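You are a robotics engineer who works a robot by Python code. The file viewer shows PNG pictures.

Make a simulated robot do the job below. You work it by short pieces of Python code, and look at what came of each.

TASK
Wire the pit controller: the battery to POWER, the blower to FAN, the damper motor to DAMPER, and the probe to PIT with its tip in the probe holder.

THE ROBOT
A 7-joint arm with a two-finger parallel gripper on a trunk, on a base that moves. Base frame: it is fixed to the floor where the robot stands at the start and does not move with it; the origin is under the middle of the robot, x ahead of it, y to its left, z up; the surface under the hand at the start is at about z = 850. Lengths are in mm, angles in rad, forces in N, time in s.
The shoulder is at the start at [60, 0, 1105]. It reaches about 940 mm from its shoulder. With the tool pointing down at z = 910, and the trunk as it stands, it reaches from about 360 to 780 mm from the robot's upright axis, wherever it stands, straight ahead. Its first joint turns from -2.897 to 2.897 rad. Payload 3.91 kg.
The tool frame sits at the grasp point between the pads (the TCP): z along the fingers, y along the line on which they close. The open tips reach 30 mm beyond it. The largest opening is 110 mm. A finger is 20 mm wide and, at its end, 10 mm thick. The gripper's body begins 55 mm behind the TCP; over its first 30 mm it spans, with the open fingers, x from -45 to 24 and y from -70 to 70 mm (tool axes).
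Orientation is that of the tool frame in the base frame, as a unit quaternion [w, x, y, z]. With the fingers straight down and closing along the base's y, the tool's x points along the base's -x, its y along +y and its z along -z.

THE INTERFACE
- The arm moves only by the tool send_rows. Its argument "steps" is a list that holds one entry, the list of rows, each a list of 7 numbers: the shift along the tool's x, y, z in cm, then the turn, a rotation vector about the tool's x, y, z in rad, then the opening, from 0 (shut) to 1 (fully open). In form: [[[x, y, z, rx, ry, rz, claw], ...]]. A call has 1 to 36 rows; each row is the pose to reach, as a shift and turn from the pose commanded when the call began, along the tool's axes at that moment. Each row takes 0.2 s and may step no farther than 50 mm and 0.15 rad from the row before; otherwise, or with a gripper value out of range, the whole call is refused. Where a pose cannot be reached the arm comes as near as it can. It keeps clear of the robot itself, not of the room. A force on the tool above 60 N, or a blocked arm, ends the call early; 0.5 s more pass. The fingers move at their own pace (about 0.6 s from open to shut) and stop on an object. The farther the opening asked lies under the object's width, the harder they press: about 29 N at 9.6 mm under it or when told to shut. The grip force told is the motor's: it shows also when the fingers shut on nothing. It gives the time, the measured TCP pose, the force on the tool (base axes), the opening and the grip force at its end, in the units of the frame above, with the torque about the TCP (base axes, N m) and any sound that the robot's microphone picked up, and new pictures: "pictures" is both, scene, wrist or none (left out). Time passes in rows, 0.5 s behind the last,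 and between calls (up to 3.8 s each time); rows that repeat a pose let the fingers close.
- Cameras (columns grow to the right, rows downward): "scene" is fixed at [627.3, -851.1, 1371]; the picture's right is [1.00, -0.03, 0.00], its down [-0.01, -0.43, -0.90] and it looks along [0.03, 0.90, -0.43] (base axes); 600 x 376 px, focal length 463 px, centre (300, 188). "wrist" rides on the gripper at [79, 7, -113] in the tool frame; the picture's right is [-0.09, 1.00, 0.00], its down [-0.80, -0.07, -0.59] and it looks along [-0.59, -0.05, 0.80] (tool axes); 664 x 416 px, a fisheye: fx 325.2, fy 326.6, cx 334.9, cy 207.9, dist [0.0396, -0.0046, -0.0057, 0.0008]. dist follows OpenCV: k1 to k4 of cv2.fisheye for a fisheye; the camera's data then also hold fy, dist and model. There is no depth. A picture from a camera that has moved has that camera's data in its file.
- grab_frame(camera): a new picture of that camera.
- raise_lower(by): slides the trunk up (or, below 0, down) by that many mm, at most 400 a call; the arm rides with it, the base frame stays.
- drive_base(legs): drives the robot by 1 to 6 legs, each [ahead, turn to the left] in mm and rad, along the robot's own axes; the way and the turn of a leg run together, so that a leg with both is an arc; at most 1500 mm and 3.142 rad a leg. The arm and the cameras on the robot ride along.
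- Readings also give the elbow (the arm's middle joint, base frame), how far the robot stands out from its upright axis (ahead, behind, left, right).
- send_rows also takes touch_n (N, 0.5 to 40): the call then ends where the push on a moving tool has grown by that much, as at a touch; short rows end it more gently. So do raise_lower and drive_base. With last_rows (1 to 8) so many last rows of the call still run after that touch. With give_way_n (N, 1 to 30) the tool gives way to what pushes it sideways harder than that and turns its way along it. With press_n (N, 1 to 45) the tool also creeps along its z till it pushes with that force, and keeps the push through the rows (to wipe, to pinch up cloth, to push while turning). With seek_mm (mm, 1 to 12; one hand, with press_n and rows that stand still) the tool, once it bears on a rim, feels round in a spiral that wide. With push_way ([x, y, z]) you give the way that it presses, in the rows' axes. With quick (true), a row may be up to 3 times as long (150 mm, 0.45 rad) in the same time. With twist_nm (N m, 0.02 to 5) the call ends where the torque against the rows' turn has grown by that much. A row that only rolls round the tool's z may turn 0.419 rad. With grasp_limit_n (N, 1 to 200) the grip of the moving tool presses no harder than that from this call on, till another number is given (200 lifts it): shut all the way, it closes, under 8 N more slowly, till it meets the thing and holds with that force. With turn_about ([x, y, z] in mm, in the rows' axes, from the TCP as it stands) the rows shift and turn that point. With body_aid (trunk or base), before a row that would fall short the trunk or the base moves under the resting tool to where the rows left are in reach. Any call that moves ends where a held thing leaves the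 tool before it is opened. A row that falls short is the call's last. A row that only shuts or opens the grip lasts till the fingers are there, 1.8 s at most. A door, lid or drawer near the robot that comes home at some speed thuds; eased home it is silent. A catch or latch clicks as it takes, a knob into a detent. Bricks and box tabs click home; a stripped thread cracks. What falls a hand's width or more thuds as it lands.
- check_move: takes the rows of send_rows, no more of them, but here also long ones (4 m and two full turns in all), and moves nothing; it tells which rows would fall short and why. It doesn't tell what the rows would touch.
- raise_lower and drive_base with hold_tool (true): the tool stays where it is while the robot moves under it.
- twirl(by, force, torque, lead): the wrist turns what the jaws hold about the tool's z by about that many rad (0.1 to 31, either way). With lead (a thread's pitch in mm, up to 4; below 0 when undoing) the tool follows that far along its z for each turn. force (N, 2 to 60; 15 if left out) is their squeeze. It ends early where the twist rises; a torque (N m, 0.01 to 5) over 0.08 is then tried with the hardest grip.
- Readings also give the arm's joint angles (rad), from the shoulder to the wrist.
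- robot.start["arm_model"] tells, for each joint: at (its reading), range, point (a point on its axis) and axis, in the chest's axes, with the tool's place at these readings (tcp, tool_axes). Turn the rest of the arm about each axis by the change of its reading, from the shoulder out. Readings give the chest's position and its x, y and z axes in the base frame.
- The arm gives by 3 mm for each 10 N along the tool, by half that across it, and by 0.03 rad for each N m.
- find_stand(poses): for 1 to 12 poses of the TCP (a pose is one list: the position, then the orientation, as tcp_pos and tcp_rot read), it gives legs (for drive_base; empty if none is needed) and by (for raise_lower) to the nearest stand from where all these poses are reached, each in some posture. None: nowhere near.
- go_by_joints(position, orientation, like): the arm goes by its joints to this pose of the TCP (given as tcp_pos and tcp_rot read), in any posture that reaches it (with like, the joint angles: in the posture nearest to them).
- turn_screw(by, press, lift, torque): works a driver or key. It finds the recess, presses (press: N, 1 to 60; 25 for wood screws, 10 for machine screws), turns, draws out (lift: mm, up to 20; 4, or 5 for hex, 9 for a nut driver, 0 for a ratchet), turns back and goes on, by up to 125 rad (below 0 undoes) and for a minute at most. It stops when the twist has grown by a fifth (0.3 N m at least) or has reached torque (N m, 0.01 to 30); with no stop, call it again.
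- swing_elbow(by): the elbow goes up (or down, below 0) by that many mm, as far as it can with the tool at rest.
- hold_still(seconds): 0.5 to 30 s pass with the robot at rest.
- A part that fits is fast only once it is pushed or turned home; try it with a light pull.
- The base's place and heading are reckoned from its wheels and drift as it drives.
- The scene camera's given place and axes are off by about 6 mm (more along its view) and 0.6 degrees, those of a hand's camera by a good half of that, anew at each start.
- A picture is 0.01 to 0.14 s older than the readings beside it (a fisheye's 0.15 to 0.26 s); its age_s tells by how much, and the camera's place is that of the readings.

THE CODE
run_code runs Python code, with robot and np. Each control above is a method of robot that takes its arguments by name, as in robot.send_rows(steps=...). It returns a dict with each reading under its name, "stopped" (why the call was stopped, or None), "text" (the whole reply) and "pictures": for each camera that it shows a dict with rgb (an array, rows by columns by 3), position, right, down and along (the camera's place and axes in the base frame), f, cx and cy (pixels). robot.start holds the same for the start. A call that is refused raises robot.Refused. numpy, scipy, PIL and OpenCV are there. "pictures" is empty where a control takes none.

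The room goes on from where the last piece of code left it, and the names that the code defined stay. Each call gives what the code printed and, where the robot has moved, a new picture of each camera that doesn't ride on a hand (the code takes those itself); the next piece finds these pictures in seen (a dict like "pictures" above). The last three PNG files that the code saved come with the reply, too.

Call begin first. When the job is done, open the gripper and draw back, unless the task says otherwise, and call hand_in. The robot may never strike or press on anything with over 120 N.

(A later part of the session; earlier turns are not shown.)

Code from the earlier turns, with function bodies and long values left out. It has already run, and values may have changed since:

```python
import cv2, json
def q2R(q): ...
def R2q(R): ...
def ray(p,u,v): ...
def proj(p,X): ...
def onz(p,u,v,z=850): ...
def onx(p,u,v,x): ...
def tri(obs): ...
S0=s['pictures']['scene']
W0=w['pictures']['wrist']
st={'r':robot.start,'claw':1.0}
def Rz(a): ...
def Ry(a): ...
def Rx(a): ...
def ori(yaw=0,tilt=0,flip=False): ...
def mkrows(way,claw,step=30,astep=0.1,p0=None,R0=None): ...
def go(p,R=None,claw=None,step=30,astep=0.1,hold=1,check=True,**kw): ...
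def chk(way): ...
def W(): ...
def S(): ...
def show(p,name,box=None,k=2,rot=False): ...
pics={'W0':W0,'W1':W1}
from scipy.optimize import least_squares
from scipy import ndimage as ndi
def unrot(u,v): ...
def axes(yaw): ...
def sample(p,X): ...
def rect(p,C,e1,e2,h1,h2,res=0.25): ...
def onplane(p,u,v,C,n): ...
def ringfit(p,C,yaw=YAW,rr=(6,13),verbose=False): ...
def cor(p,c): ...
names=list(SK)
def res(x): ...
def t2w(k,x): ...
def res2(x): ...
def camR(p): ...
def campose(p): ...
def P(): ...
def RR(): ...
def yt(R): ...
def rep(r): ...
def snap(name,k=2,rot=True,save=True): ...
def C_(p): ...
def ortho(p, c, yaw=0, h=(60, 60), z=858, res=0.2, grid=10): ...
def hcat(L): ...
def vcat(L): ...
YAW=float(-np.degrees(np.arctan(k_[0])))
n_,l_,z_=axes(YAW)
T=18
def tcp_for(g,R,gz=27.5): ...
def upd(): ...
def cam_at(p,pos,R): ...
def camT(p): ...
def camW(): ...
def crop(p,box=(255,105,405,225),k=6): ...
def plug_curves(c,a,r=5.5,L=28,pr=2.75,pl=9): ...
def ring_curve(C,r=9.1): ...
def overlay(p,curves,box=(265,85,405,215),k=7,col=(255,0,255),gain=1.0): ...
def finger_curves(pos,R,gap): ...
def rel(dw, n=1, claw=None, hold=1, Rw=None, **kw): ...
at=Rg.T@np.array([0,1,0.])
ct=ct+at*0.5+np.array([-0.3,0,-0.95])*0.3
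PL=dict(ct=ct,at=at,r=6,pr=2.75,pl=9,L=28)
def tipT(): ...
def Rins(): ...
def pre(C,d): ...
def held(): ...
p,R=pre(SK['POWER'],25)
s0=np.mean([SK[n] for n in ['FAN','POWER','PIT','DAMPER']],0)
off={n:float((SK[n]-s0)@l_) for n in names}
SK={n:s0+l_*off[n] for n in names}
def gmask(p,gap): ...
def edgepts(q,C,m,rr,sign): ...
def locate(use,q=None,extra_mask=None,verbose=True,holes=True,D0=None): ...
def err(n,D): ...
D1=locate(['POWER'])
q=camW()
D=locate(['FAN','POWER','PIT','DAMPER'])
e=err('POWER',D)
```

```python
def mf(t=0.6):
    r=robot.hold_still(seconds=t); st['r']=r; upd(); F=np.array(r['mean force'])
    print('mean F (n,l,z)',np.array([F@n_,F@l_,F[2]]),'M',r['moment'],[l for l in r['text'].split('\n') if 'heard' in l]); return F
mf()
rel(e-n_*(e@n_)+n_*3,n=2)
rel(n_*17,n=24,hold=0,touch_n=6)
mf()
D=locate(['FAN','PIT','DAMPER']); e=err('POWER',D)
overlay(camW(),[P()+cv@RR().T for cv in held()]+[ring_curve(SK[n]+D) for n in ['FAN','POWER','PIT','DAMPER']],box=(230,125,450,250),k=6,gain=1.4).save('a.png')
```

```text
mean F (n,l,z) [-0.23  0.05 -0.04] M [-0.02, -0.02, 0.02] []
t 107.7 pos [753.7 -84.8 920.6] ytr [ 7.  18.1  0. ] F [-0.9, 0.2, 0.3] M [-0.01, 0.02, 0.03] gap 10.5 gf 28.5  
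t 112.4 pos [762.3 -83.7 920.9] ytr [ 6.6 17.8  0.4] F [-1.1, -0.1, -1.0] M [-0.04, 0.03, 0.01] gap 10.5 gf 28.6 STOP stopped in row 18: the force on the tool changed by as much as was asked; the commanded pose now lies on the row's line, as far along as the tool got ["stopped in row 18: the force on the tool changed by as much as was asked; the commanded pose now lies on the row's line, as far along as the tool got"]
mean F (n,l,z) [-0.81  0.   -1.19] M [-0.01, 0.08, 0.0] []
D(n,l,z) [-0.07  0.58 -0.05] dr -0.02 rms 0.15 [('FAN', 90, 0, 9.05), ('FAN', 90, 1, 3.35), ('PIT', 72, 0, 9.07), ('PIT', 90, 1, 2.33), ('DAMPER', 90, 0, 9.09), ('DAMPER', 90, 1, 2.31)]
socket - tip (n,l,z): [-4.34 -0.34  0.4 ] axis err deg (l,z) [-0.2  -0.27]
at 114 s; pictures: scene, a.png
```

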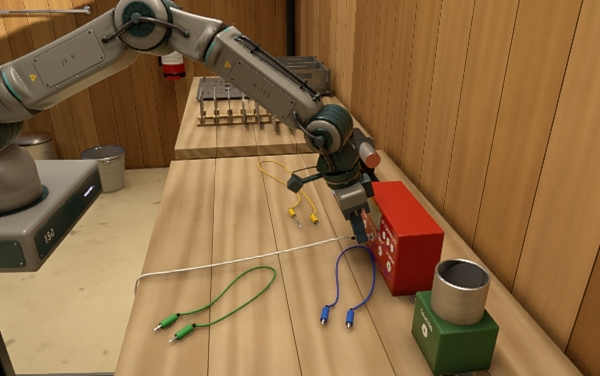

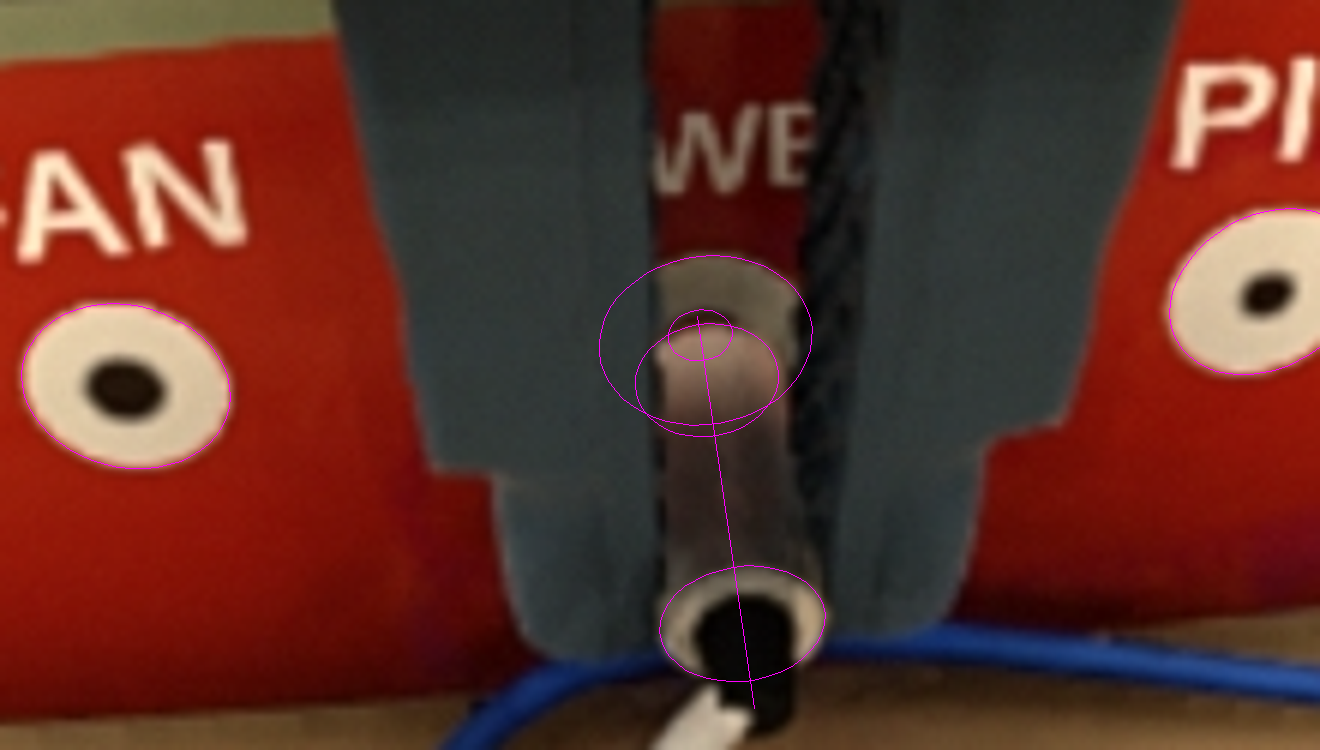

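```python
rel(n_*12,n=20,hold=0,touch_n=18)
mf()
D=locate(['FAN','PIT','DAMPER']); e=err('POWER',D)
overlay(camW(),[P()+cv@RR().T for cv in held()]+[ring_curve(SK[n]+D) for n in ['FAN','POWER','PIT','DAMPER']],box=(230,125,450,250),k=6,gain=1.4).save('a.png')
```

```text
t 122.5 pos [768.3 -84.  921.2] ytr [ 6.7 16.8  0.6] F [-15.9, -0.2, 0.5] M [0.0, 0.35, 0.07] gap 10.5 gf 28.9  ['heard: snap']
mean F (n,l,z) [-15.13   0.8    0.18] M [0.02, 0.32, 0.04] []
D(n,l,z) [-0.2 -0.2 -0.2] dr 0.0 rms 0.17 [('FAN', 90, 0, 9.07), ('FAN', 90, 1, 3.38), ('PIT', 90, 0, 9.12), ('PIT', 90, 1, 2.32), ('DAMPER', 90, 0, 9.1), ('DAMPER', 90, 1, 2.21)]
socket - tip (n,l,z): [-10.06  -0.25   0.46] axis err deg (l,z) [-0.05 -1.14]
at 124 s; pictures: scene, a.png
```

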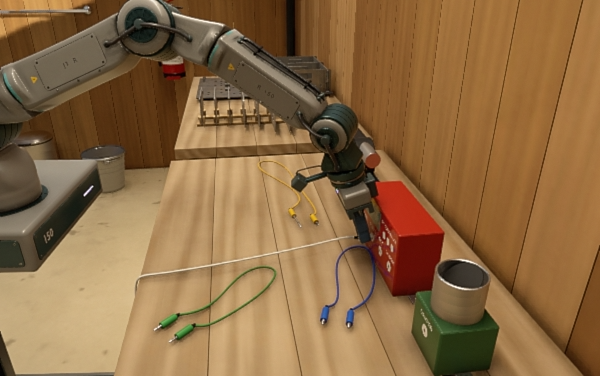

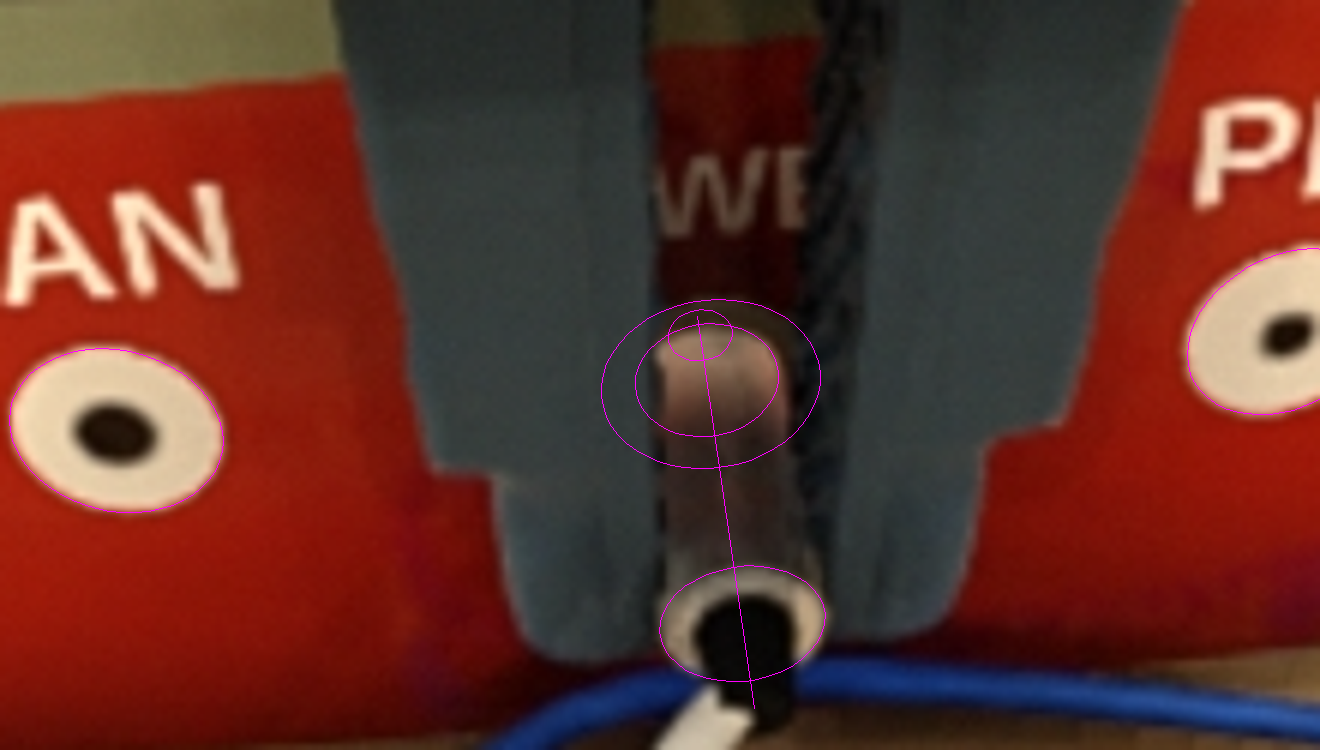

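```python
rel(-n_*4,n=4); mf()
rel(-n_*1.5,n=3); mf()
D=locate(['FAN','PIT','DAMPER']); e=err('POWER',D)
```

```text
t 125.8 pos [768.4 -83.3 921.4] ytr [ 6.6 17.3  0.5] F [-5.9, -1.1, -2.0] M [-0.02, 0.19, 0.06] gap 10.5 gf 29.4  
mean F (n,l,z) [-5.63 -0.51 -2.71] M [-0.06, 0.21, -0.01] []
t 128.5 pos [768.2 -84.1 921.6] ytr [ 6.7 17.4  0.5] F [-2.1, -0.6, -3.5] M [-0.03, 0.14, 0.04] gap 10.5 gf 29.1  
mean F (n,l,z) [-3.09  0.5  -2.98] M [-0.01, 0.13, 0.04] []
D(n,l,z) [ 0.02 -0.24  0.47] dr 0.0 rms 0.16 [('FAN', 90, 0, 9.07), ('FAN', 90, 1, 3.38), ('PIT', 90, 0, 9.12), ('PIT', 90, 1, 2.31), ('DAMPER', 90, 0, 9.11), ('DAMPER', 90, 1, 2.25)]
socket - tip (n,l,z): [-10.    -0.23   0.33] axis err deg (l,z) [-0.06 -0.51]
at 130 s; pictures: scene
```

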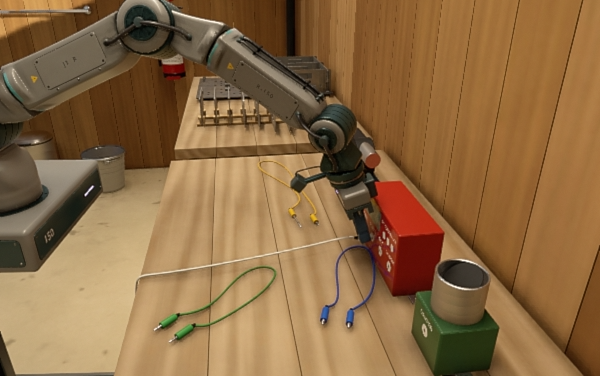

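```python
rel(-n_*2.3-z_*1.0,n=3); F=mf()
D=locate(['FAN','PIT','DAMPER']); e=err('POWER',D)
rel(n_*max(0,F@n_)/2.2,n=1)
rel([0,0,0],claw=0.22,hold=3)
rel(-n_*10+z_*35,n=5)
go(P()-n_*30+z_*20,ori(YAW,25)); snap('o1')
```

```text
t 131.0 pos [768.3 -83.7 921.6] ytr [ 6.6 17.9  0.5] F [1.5, -0.4, -0.4] M [0.03, 0.02, 0.0] gap 10.5 gf 29.7  
mean F (n,l,z) [ 2.48 -1.1   0.26] M [-0.04, -0.07, -0.02] []
D(n,l,z) [ 0.24 -0.05  0.65] dr 0.0 rms 0.18 [('FAN', 90, 0, 9.01), ('FAN', 90, 1, 3.37), ('PIT', 90, 0, 9.12), ('PIT', 90, 1, 2.32), ('DAMPER', 90, 0, 9.1), ('DAMPER', 90, 1, 2.28)]
socket - tip (n,l,z): [-10.14  -0.26   0.3 ] axis err deg (l,z) [-0.25  0.03]
t 132.5 pos [768.4 -83.7 921.6] ytr [ 6.5 17.9  0.5] F [0.4, 0.8, 1.2] M [0.01, -0.07, -0.01] gap 10.5 gf 29.2  
t 133.7 pos [768.7 -83.6 921. ] ytr [ 6.5 17.9  0.5] F [0.3, 0.7, 0.6] M [-0.01, 0.02, -0.01] gap 24.7 gf 0.1  ['mean force: [-0.03, 0.15, 0.09]']
t 135.1 pos [758.5 -84.  955.7] ytr [ 6.6 17.9  0.5] F [0.2, 0.0, -0.3] M [0.02, 0.0, 0.01] gap 24.7 gf 0.1  
t 136.1 pos [727.8 -87.6 975.9] ytr [ 6.7 24.7 -0. ] F [0.5, 0.2, 1.1] M [0.0, 0.01, -0.01] gap 24.7 gf 0.0
at 137 s; pictures: scene, o1.png
```

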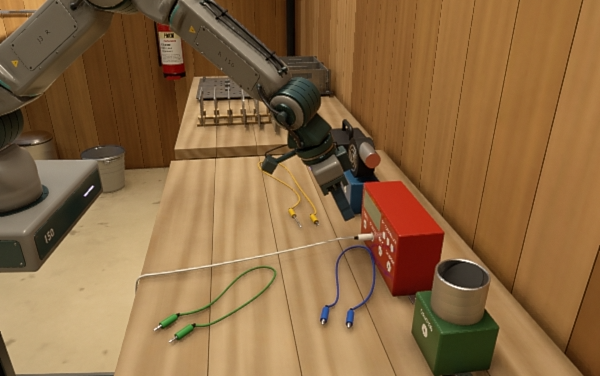

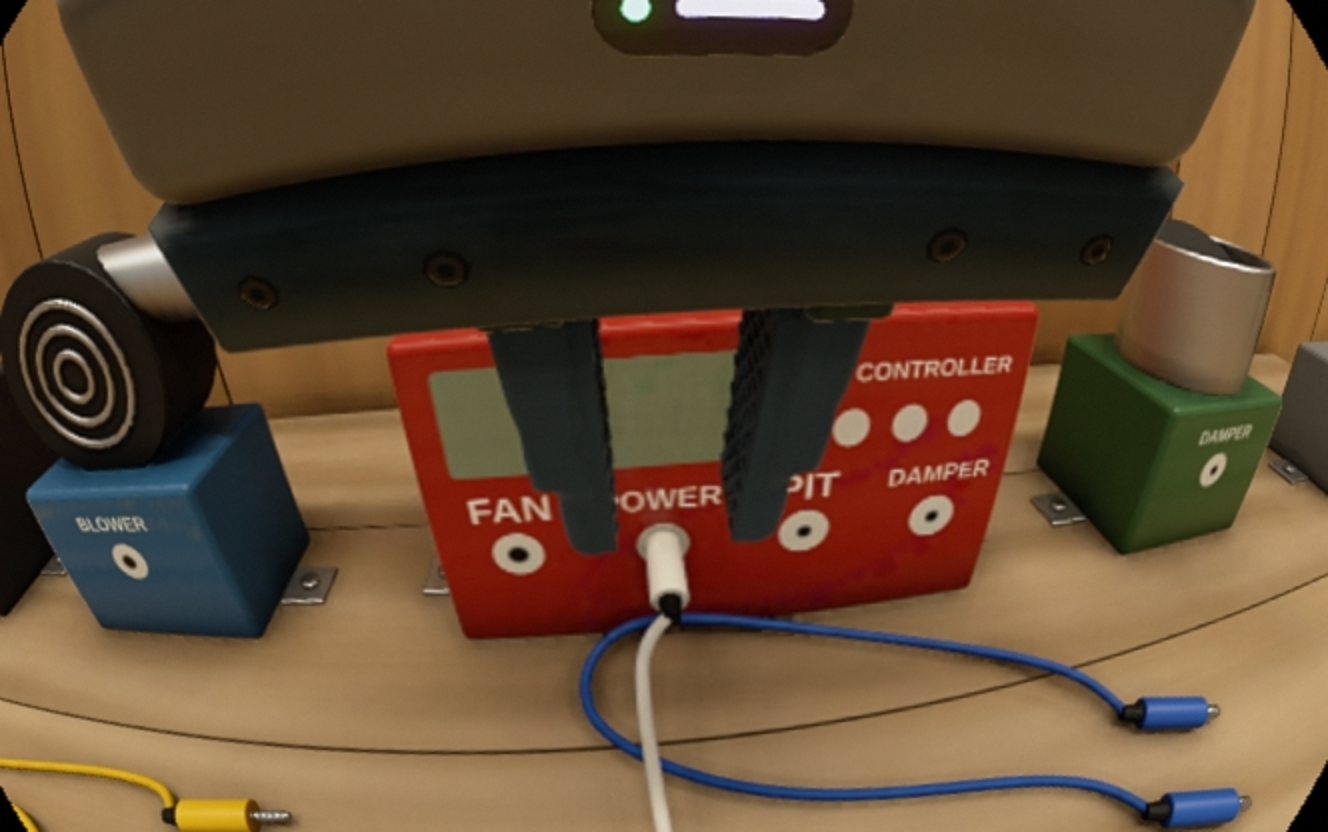

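```python
go((560,-100,1020),ori(YAW,5))
go((390,-100,980),ori(YAW,-10)); snap('e1')
go((360,-30,960),ori(-83,0)); snap('e2')
print(st['r']['joint angles'])
```

```text
t 138.3 pos [ 560.  -101.3 1019.1] ytr [ 7.   5.5 -0.1] F [0.4, -0.3, -0.4] M [0.02, 0.01, 0.01] gap 24.7 gf 0.0  
t 140.0 pos [389.7 -99.  979.8] ytr [  6.9 -10.1  -0.2] F [-0.2, 0.6, -0.5] M [0.01, -0.01, -0.01] gap 24.7 gf 0.2  
t 144.3 pos [359.9 -31.1 960.7] ytr [-83.3   0.2  -0.1] F [0.1, -0.9, 0.1] M [-0.03, 0.0, -0.02] gap 24.7 gf 0.1  
[-0.634, 0.307, -0.803, 2.485, 0.476, 0.489, 0.88]
at 145 s; pictures: scene, e1.png, e2.png
```

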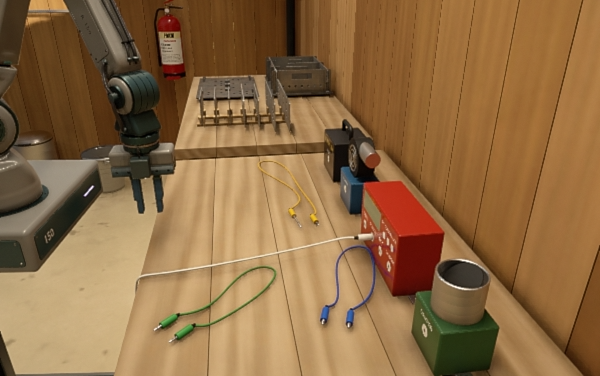

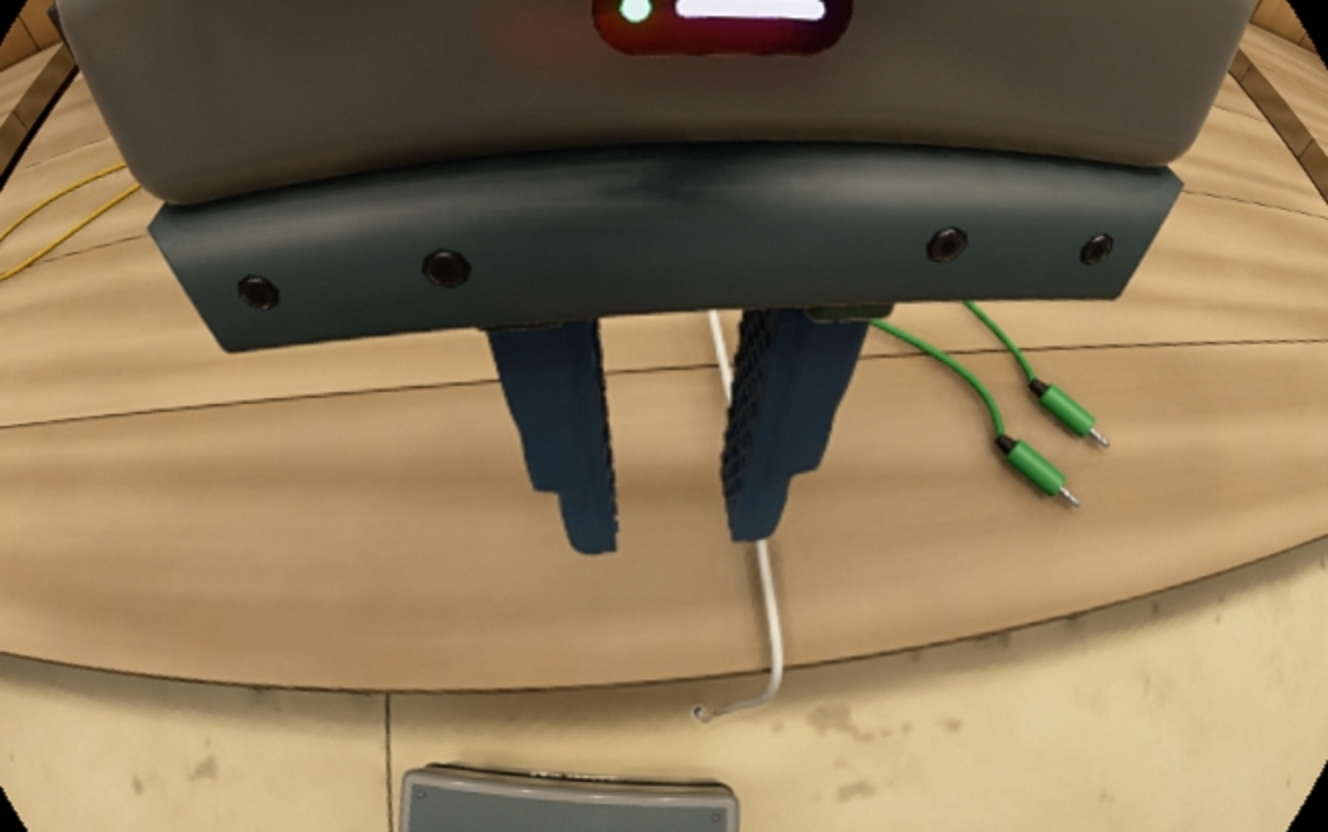

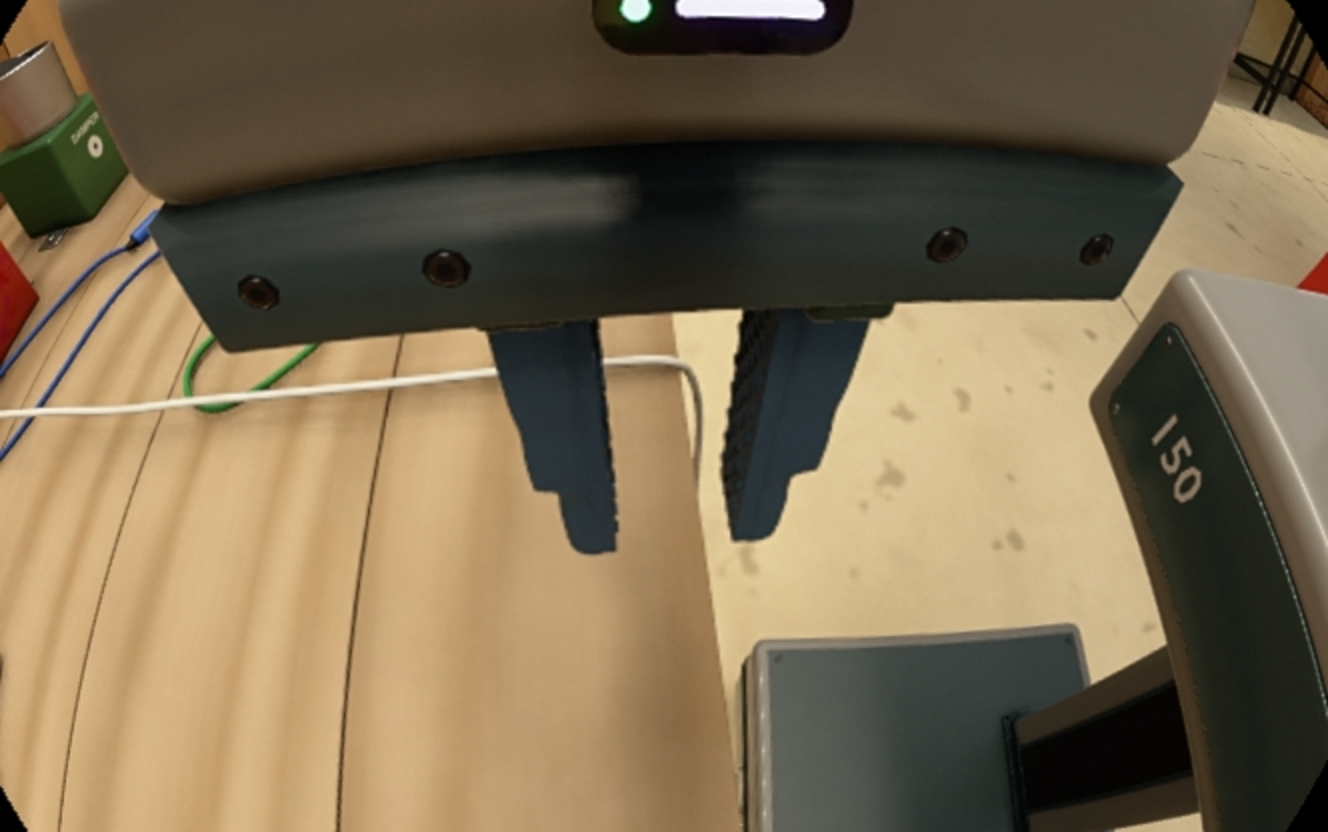

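```python
q1=C_(pics['e1']); q2=C_(pics['e2'])
# cable in e1 as a vertical sheet, heights from e2
a=onz(q1,*unrot(777,660),856); b=onz(q1,*unrot(763,545),858); c=onz(q1,*unrot(714,315),868); print(a,b,c)
nn=np.cross(c-a,[0,0,1]); nn/=np.linalg.norm(nn)
for uv in [(690,372),(675,362),(640,360),(610,362),(490,374),(400,383),(300,393),(150,406),(10,413)]: print(onplane(q2,*unrot(*uv),a,nn))
print('edge',onz(q1,*unrot(780,667),851),onz(q1,*unrot(400,692),851))
q0=C_(W0)
pts=[(1104,122),(1095,103),(1070,94),(1030,93),(900,108),(750,121),(680,118),(630,98),(611,60),(620,20),(670,0)]
X=np.array([onz(q0,u/2-.25,v/2-.25,853) for u,v in pts]); 
pts2=[(420,800),(432,770),(447,720),(463,650),(490,605),(530,570),(560,562)]
Y=np.array([onz(S0,u/3-.33,v/3-.33,856) for u,v in pts2]); print(X[-3:],Y)
print(np.linalg.norm(np.diff(X[:-1],axis=0),axis=1).sum(),np.linalg.norm(np.diff(Y,axis=0),axis=1).sum())
```

```text
[ 360.63 -142.76  856.  ] [ 403.75 -137.9   858.  ] [ 500.64 -118.87  868.  ]
[ 352.03 -144.23  849.26]
[ 358.73 -143.08  856.87]
[ 373.5  -140.57  860.49]
[ 385.95 -138.44  861.26]
[ 435.82 -129.93  862.31]
[ 474.42 -123.35  863.61]
[ 520.31 -115.52  865.66]
[ 599.64 -101.98  871.72]
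[693.41 -85.98 884.17]
edge [ 358.47 -144.85  851.  ] [340.79  -3.4  851.  ]
[[ 373.83 -113.95  853.  ]
 [ 348.96 -105.42  853.  ]
 [ 339.52  -73.58  853.  ]] [[ 344.05 -105.51  856.  ]
 [ 342.4   -71.37  856.  ]
 [ 335.87   -8.75  856.  ]
 [ 321.42   93.19  856.  ]
 [ 324.24  169.09  856.  ]
 [ 343.02  234.72  856.  ]
 [ 365.73  250.12  856.  ]]
407.6404394333272 371.75598139128226
at 145 s; pictures: none, as the robot has not moved
```

```python
go((385,-100,960),ori(0,0))
go((382,-140,915),ori(8,0),claw=0.25); snap('e3',save=False)
go((382,-140,890),ori(8,0)); snap('e4')
```

```text
t 148.1 pos [386.2 -99.9 959.2] ytr [-0.1 -0.2  0.3] F [0.5, 0.2, 0.0] M [0.01, 0.0, -0.01] gap 24.7 gf 0.0  
t 149.1 pos [ 382.2 -140.2  916.4] ytr [ 8.1  0.2 -0.1] F [0.2, 0.0, 0.0] M [0.03, 0.0, 0.03] gap 27.4 gf 0.0  
t 150.4 pos [ 382.5 -140.9  889.5] ytr [8. 0. 0.] F [0.6, 0.1, -1.1] M [-0.02, 0.02, -0.02] gap 27.4 gf 0.1
at 151 s; pictures: scene, e4.png
```

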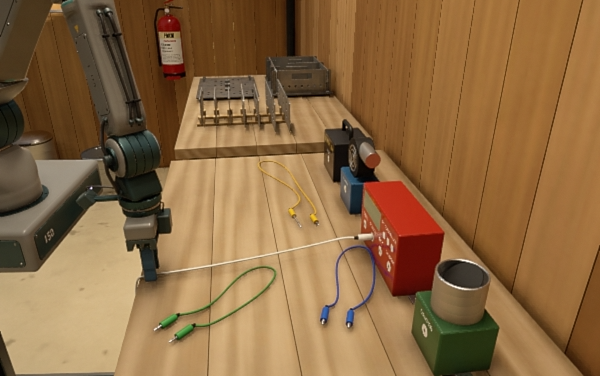

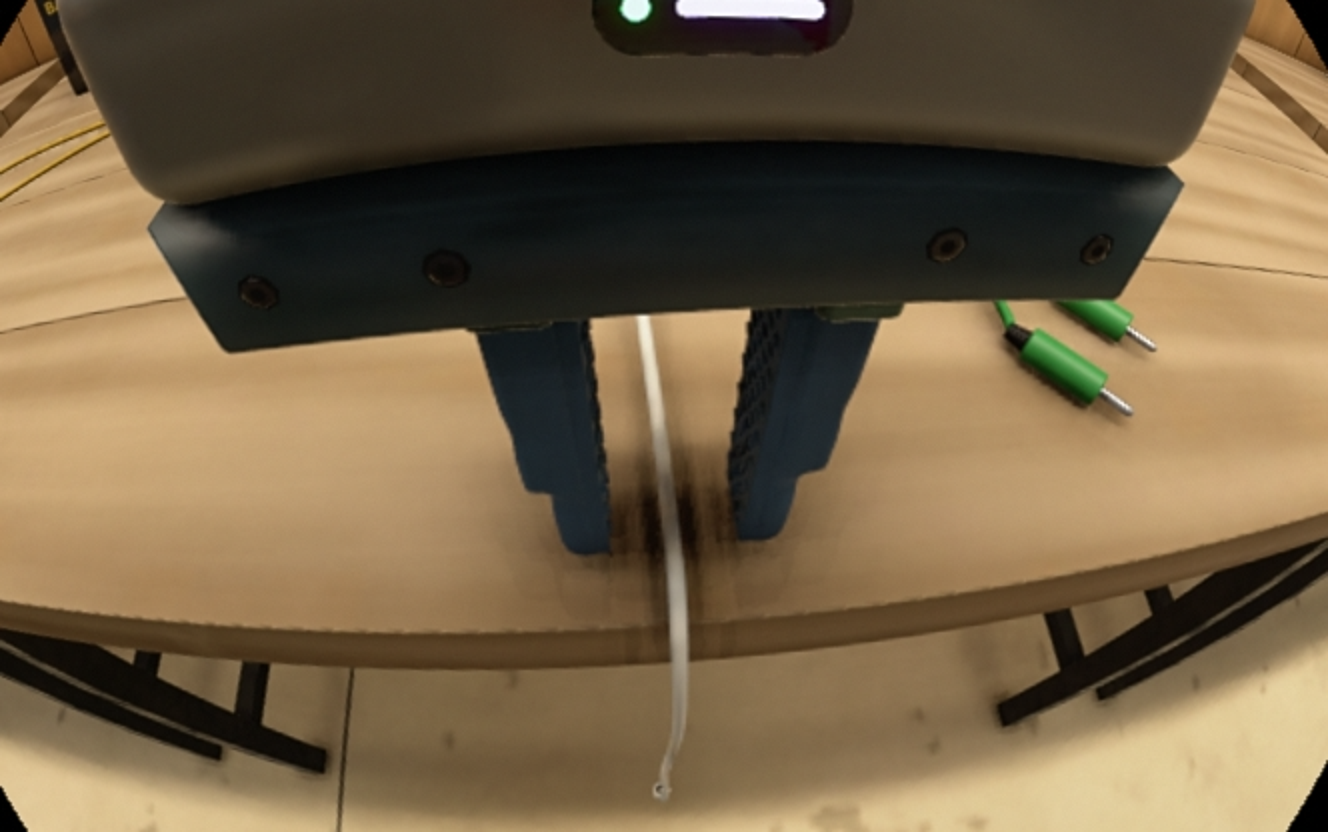

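```python
rel([0,0,-7],n=4,touch_n=4)
rel([0,0,0],claw=0.0,hold=6,grasp_limit_n=14)
rel([15,3,40],n=6); snap('e5')
```

```text
t 152.0 pos [ 381.5 -140.3  881.6] ytr [8. 0. 0.] F [-0.3, 0.4, 0.1] M [0.0, 0.0, 0.02] gap 27.4 gf 0.1  
t 154.6 pos [ 381.6 -140.1  881.3] ytr [ 8.   0.  -0.1] F [-0.4, 0.7, 0.5] M [-0.01, -0.01, -0.01] gap 3.3 gf 15.6  ['mean force: [-0.12, -0.11, 0.03]']
t 156.4 pos [ 397.7 -136.7  922. ] ytr [ 8.  -0.1 -0.1] F [0.2, 0.1, -0.4] M [-0.03, 0.01, 0.02] gap 3.3 gf 15.9
at 158 s; pictures: scene, e5.png
```

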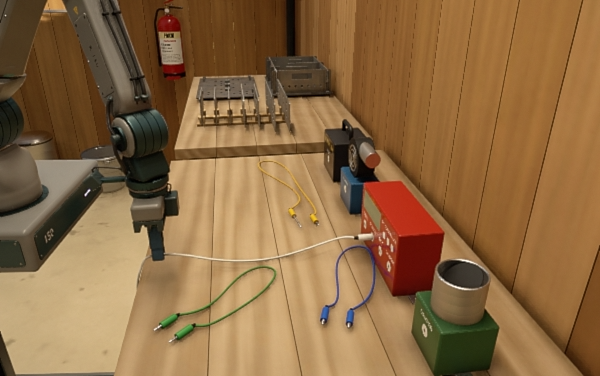

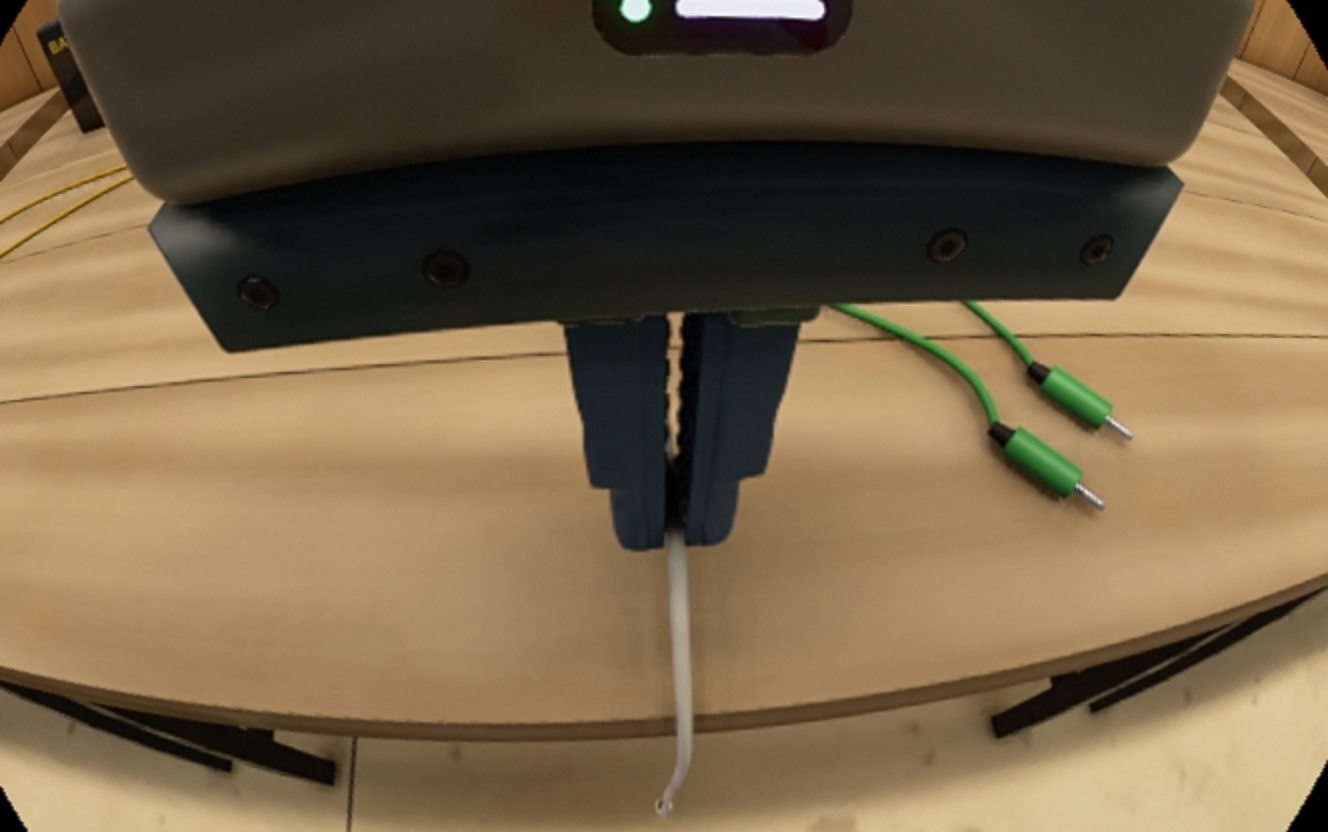

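```python
rear=SK['POWER']-n_*36
for p in [(450,-95,1010),(530,-35,1130),(580,0,1190)]:
    print('to socket',np.linalg.norm(np.array(p)-[0,0,22]-rear))
    go(p,ori(8,0),step=10)
snap('e6')
```

```text
to socket 319.792420992777
t 162.4 pos [ 449.5  -95.8 1009.6] ytr [ 8.  -0.  -0.1] F [0.1, -0.5, 0.1] M [-0.01, -0.03, 0.03] gap 3.3 gf 15.1  
to socket 313.87020479298235
t 166.1 pos [ 529.1  -35.  1131.3] ytr [ 8.1 -0.1 -0.1] F [-0.4, -0.3, 0.2] M [0.0, -0.04, 0.0] gap 3.3 gf 15.9  
to socket 334.87566997979815
t 168.7 pos [ 579.8   -0.1 1189.9] ytr [ 8.  -0.   0.4] F [0.3, -0.2, -0.3] M [0.03, -0.03, 0.01] gap 3.3 gf 15.7
at 170 s; pictures: scene, e6.png
```

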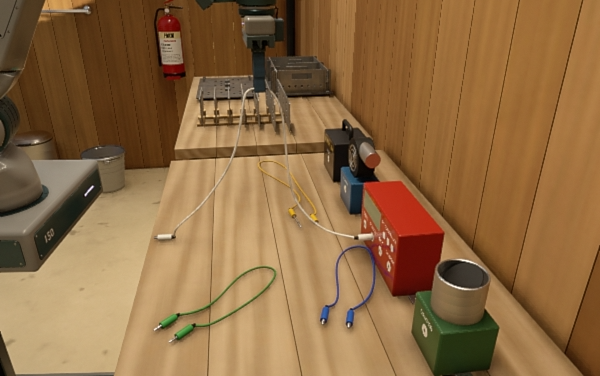

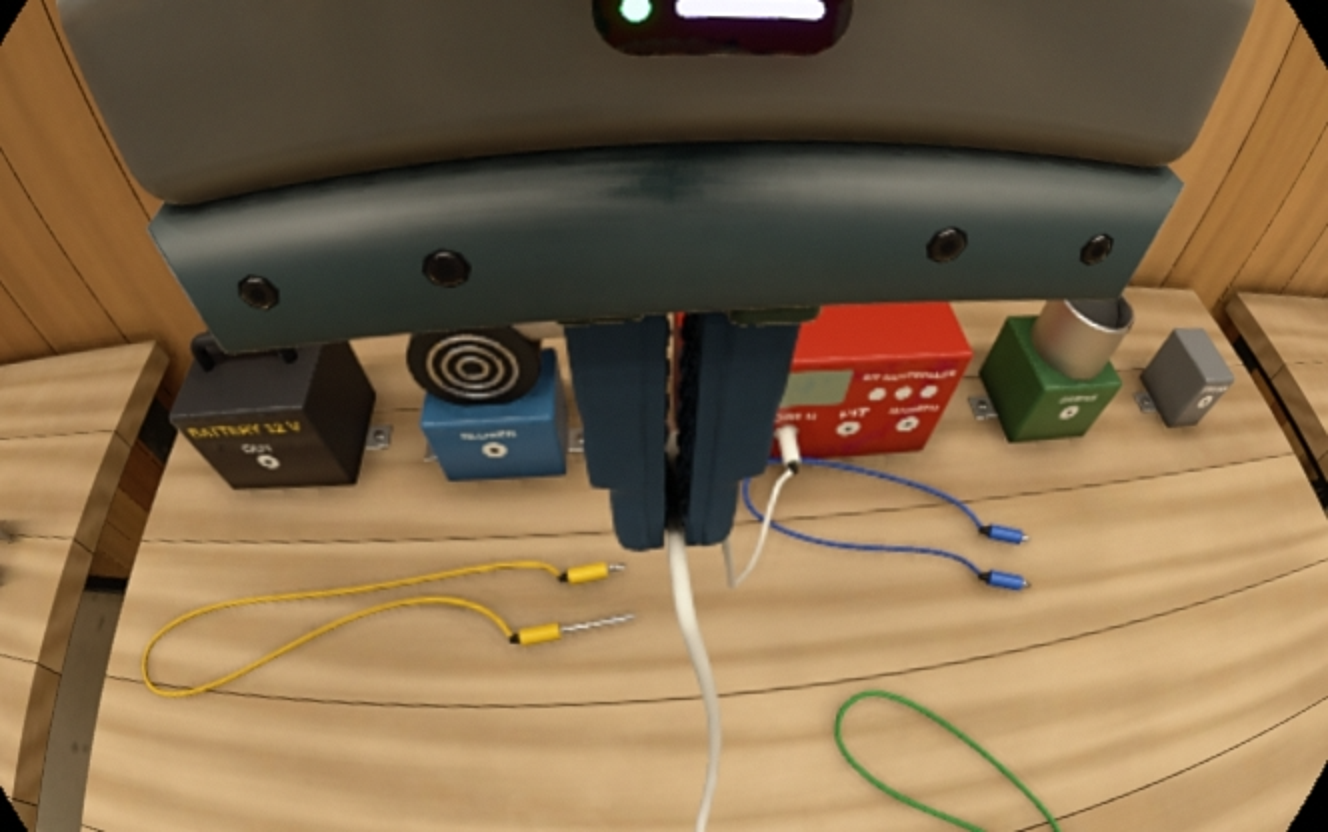

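```python
for p in [(670,40,1220),(690,130,1180)]:
    print('to socket',np.linalg.norm(np.array(p)-[0,0,22]-rear))
    go(p,ori(8,0),step=10)
show(S(),'s.png',box=(100,40,460,340),k=3)
```

```text
to socket 337.8579031889554
t 172.6 pos [ 671.3   40.5 1219.9] ytr [ 7.8 -0.1 -0.2] F [0.1, -0.2, 0.1] M [0.0, 0.0, 0.02] gap 3.1 gf 15.6  
to socket 345.2718375907791
t 175.6 pos [ 689.6  129.2 1179.2] ytr [7.9 0.4 0.2] F [-0.2, 0.3, 0.9] M [-0.01, 0.03, -0.04] gap 3.1 gf 15.3
at 176 s; pictures: scene, s.png
```

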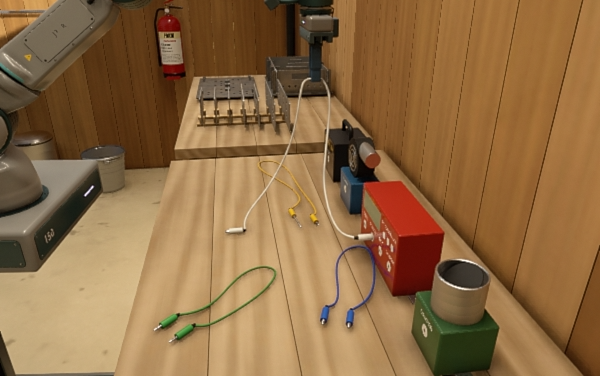

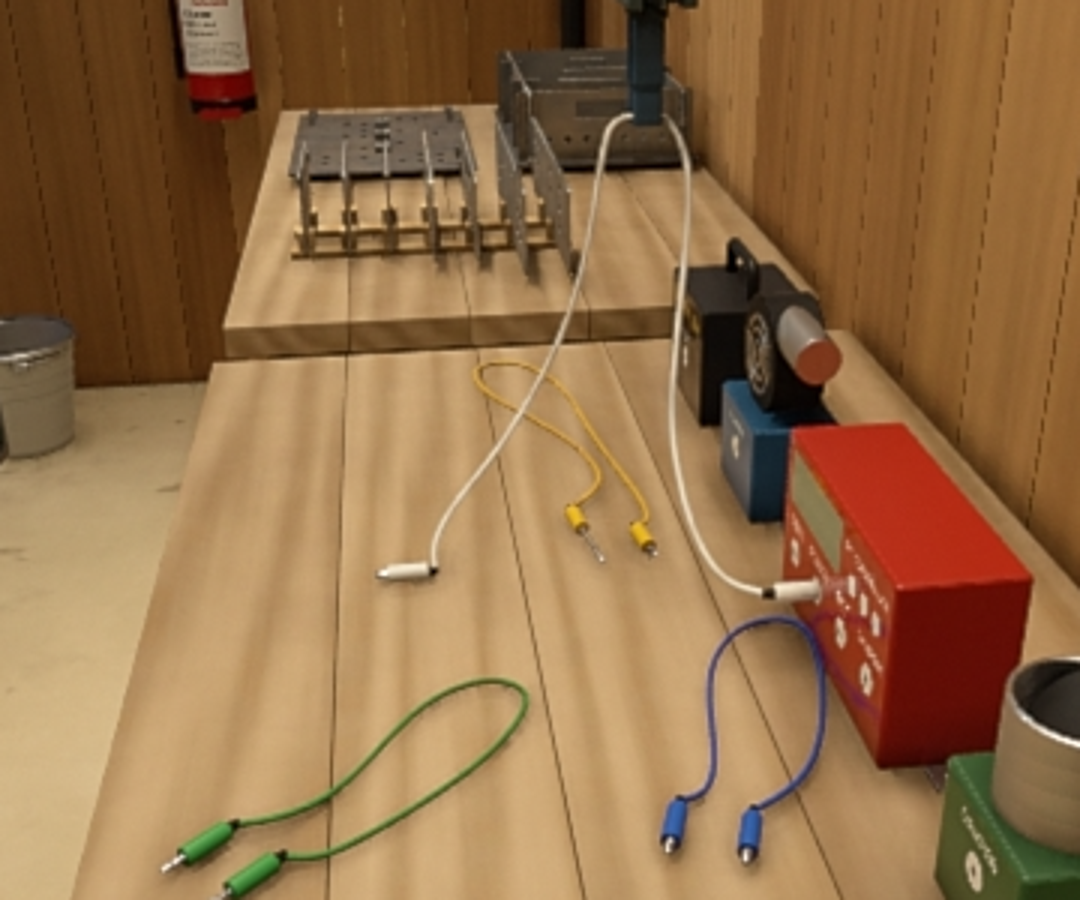

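```python
for p in [(680,205,1080),(650,245,980),(635,245,895)]:
    print('to socket',np.linalg.norm(np.array(p)-[0,0,22]-rear))
    go(p,ori(8,0),step=10)
show(S(),'s.png',box=(100,40,460,340),k=3)
```

```text
to socket 340.89978535494834
t 178.9 pos [ 679.6  205.5 1080.6] ytr [ 8.  -0.3 -0.2] F [-0.1, 0.0, 0.4] M [0.01, 0.02, 0.0] gap 3.5 gf 16.0  
to socket 352.3733299824191
t 181.7 pos [649.8 245.2 979.5] ytr [ 8.  -0.   0.2] F [0.7, -0.9, -0.3] M [0.01, 0.04, 0.04] gap 3.5 gf 16.2  
to socket 352.5822175550372
t 184.0 pos [634.8 243.1 895.1] ytr [ 8.  -0.   0.2] F [-1.1, -0.3, 0.6] M [-0.01, 0.03, -0.03] gap 3.5 gf 15.6
at 184 s; pictures: scene, s.png
```

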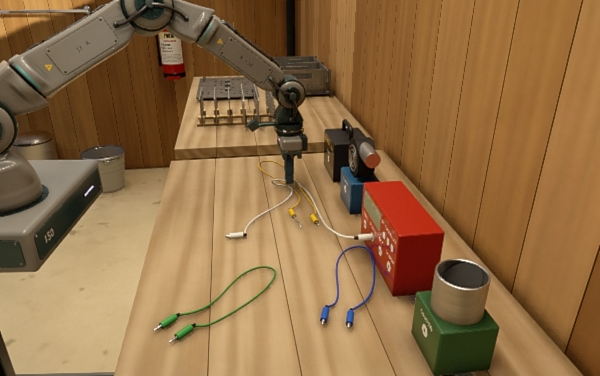

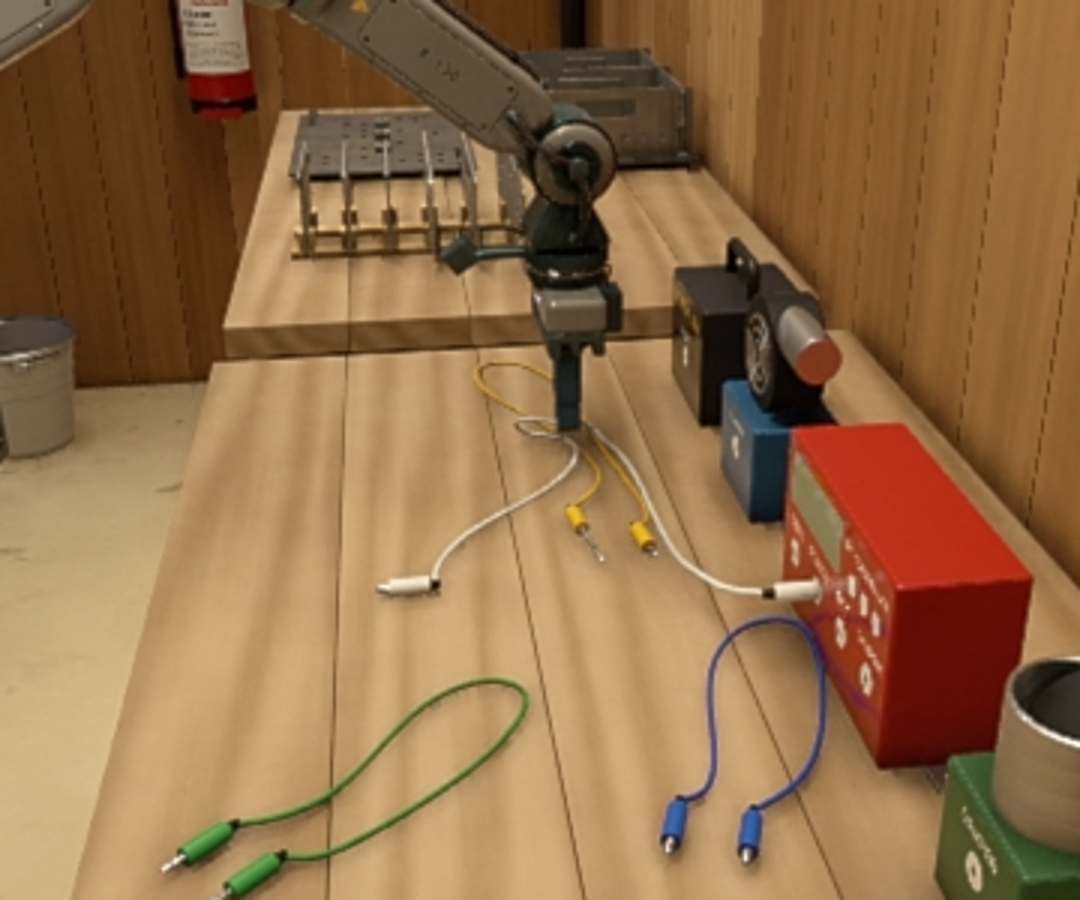

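```python
rel([0,0,0],claw=0.25,hold=4,grasp_limit_n=200)
rel([0,0,70],n=5)
go((540,20,970),ori(-30,0))
go((505,-15,940),ori(-80,0)); snap('w3')
print(st['r']['joint angles'])
c=onz(C_(S()),236,235,857); print(c)
ortho(pics['w3'],(505,-5),z=856.8,h=(70,70)).save('a.png')
```

```text
t 185.4 pos [635.  243.6 895.4] ytr [ 7.9  0.2 -0.1] F [-0.2, -0.2, -0.7] M [0.01, 0.03, -0.01] gap 27.5 gf 0.0  ['mean force: [0.3, 0.01, 0.04]']
t 187.0 pos [635.1 244.4 966. ] ytr [ 8.   0.1 -0.1] F [-0.3, 0.7, 0.4] M [-0.02, -0.01, 0.01] gap 27.5 gf 0.1  
t 189.3 pos [541.2  21.  969.8] ytr [-29.8   0.2  -0.1] F [0.0, 0.3, 0.0] M [-0.01, -0.01, -0.01] gap 27.5 gf 0.0  
t 191.5 pos [504.6 -16.5 939.7] ytr [-80.3   0.1  -0.2] F [-0.6, 0.3, -0.1] M [0.01, 0.04, 0.0] gap 27.5 gf 0.1  
[-0.511, 0.628, -0.684, 2.04, 0.62, 0.691, 0.826]
[522.72  -7.46 857.  ]
at 192 s; pictures: scene, w3.png, a.png
```

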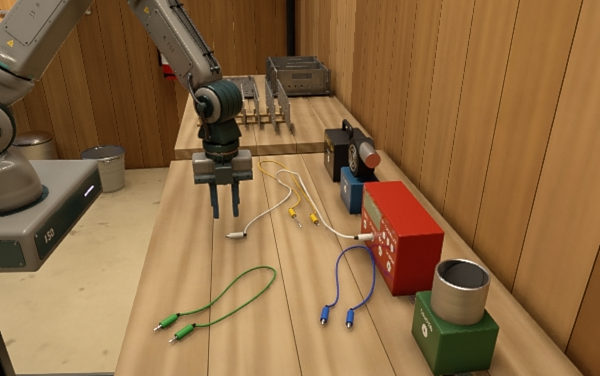

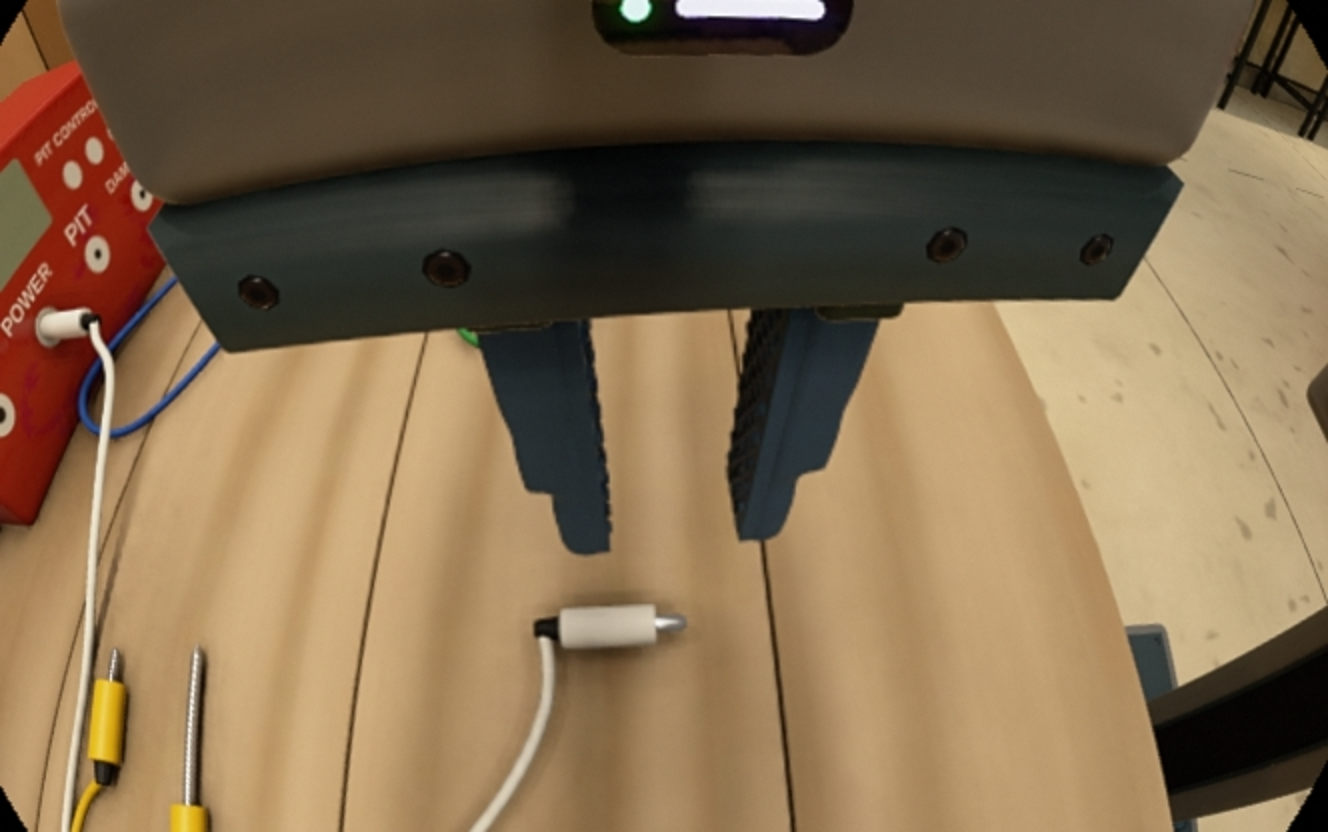

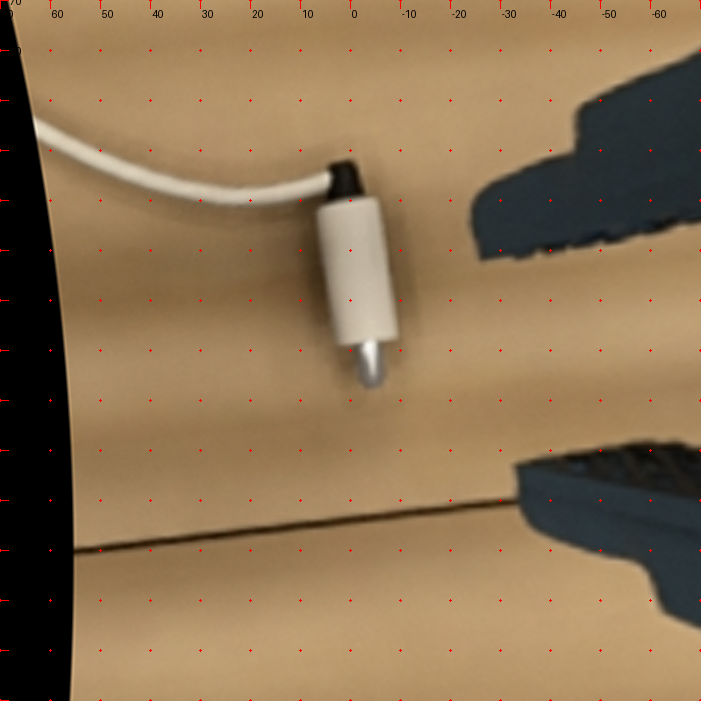

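```python
def hover(c,yaw,h=35,t=None,back=2.0,claw=0.24,zc=856.8):
    t=T if t is None else t
    R=ori(yaw,t); g=np.array([c[0],c[1],zc])-axes(yaw)[0]*back
    return tcp_for(g,R)+[0,0,h],R
c=np.array([520.8,-6.4,856.8]); yw=-172
p,R=hover(c,yw)
chk([((520,-10,950),ori(-130,10)),(p,R),(p-[0,0,36],R)])
```

```text
every row is in reach
at 192 s; pictures: scene
```

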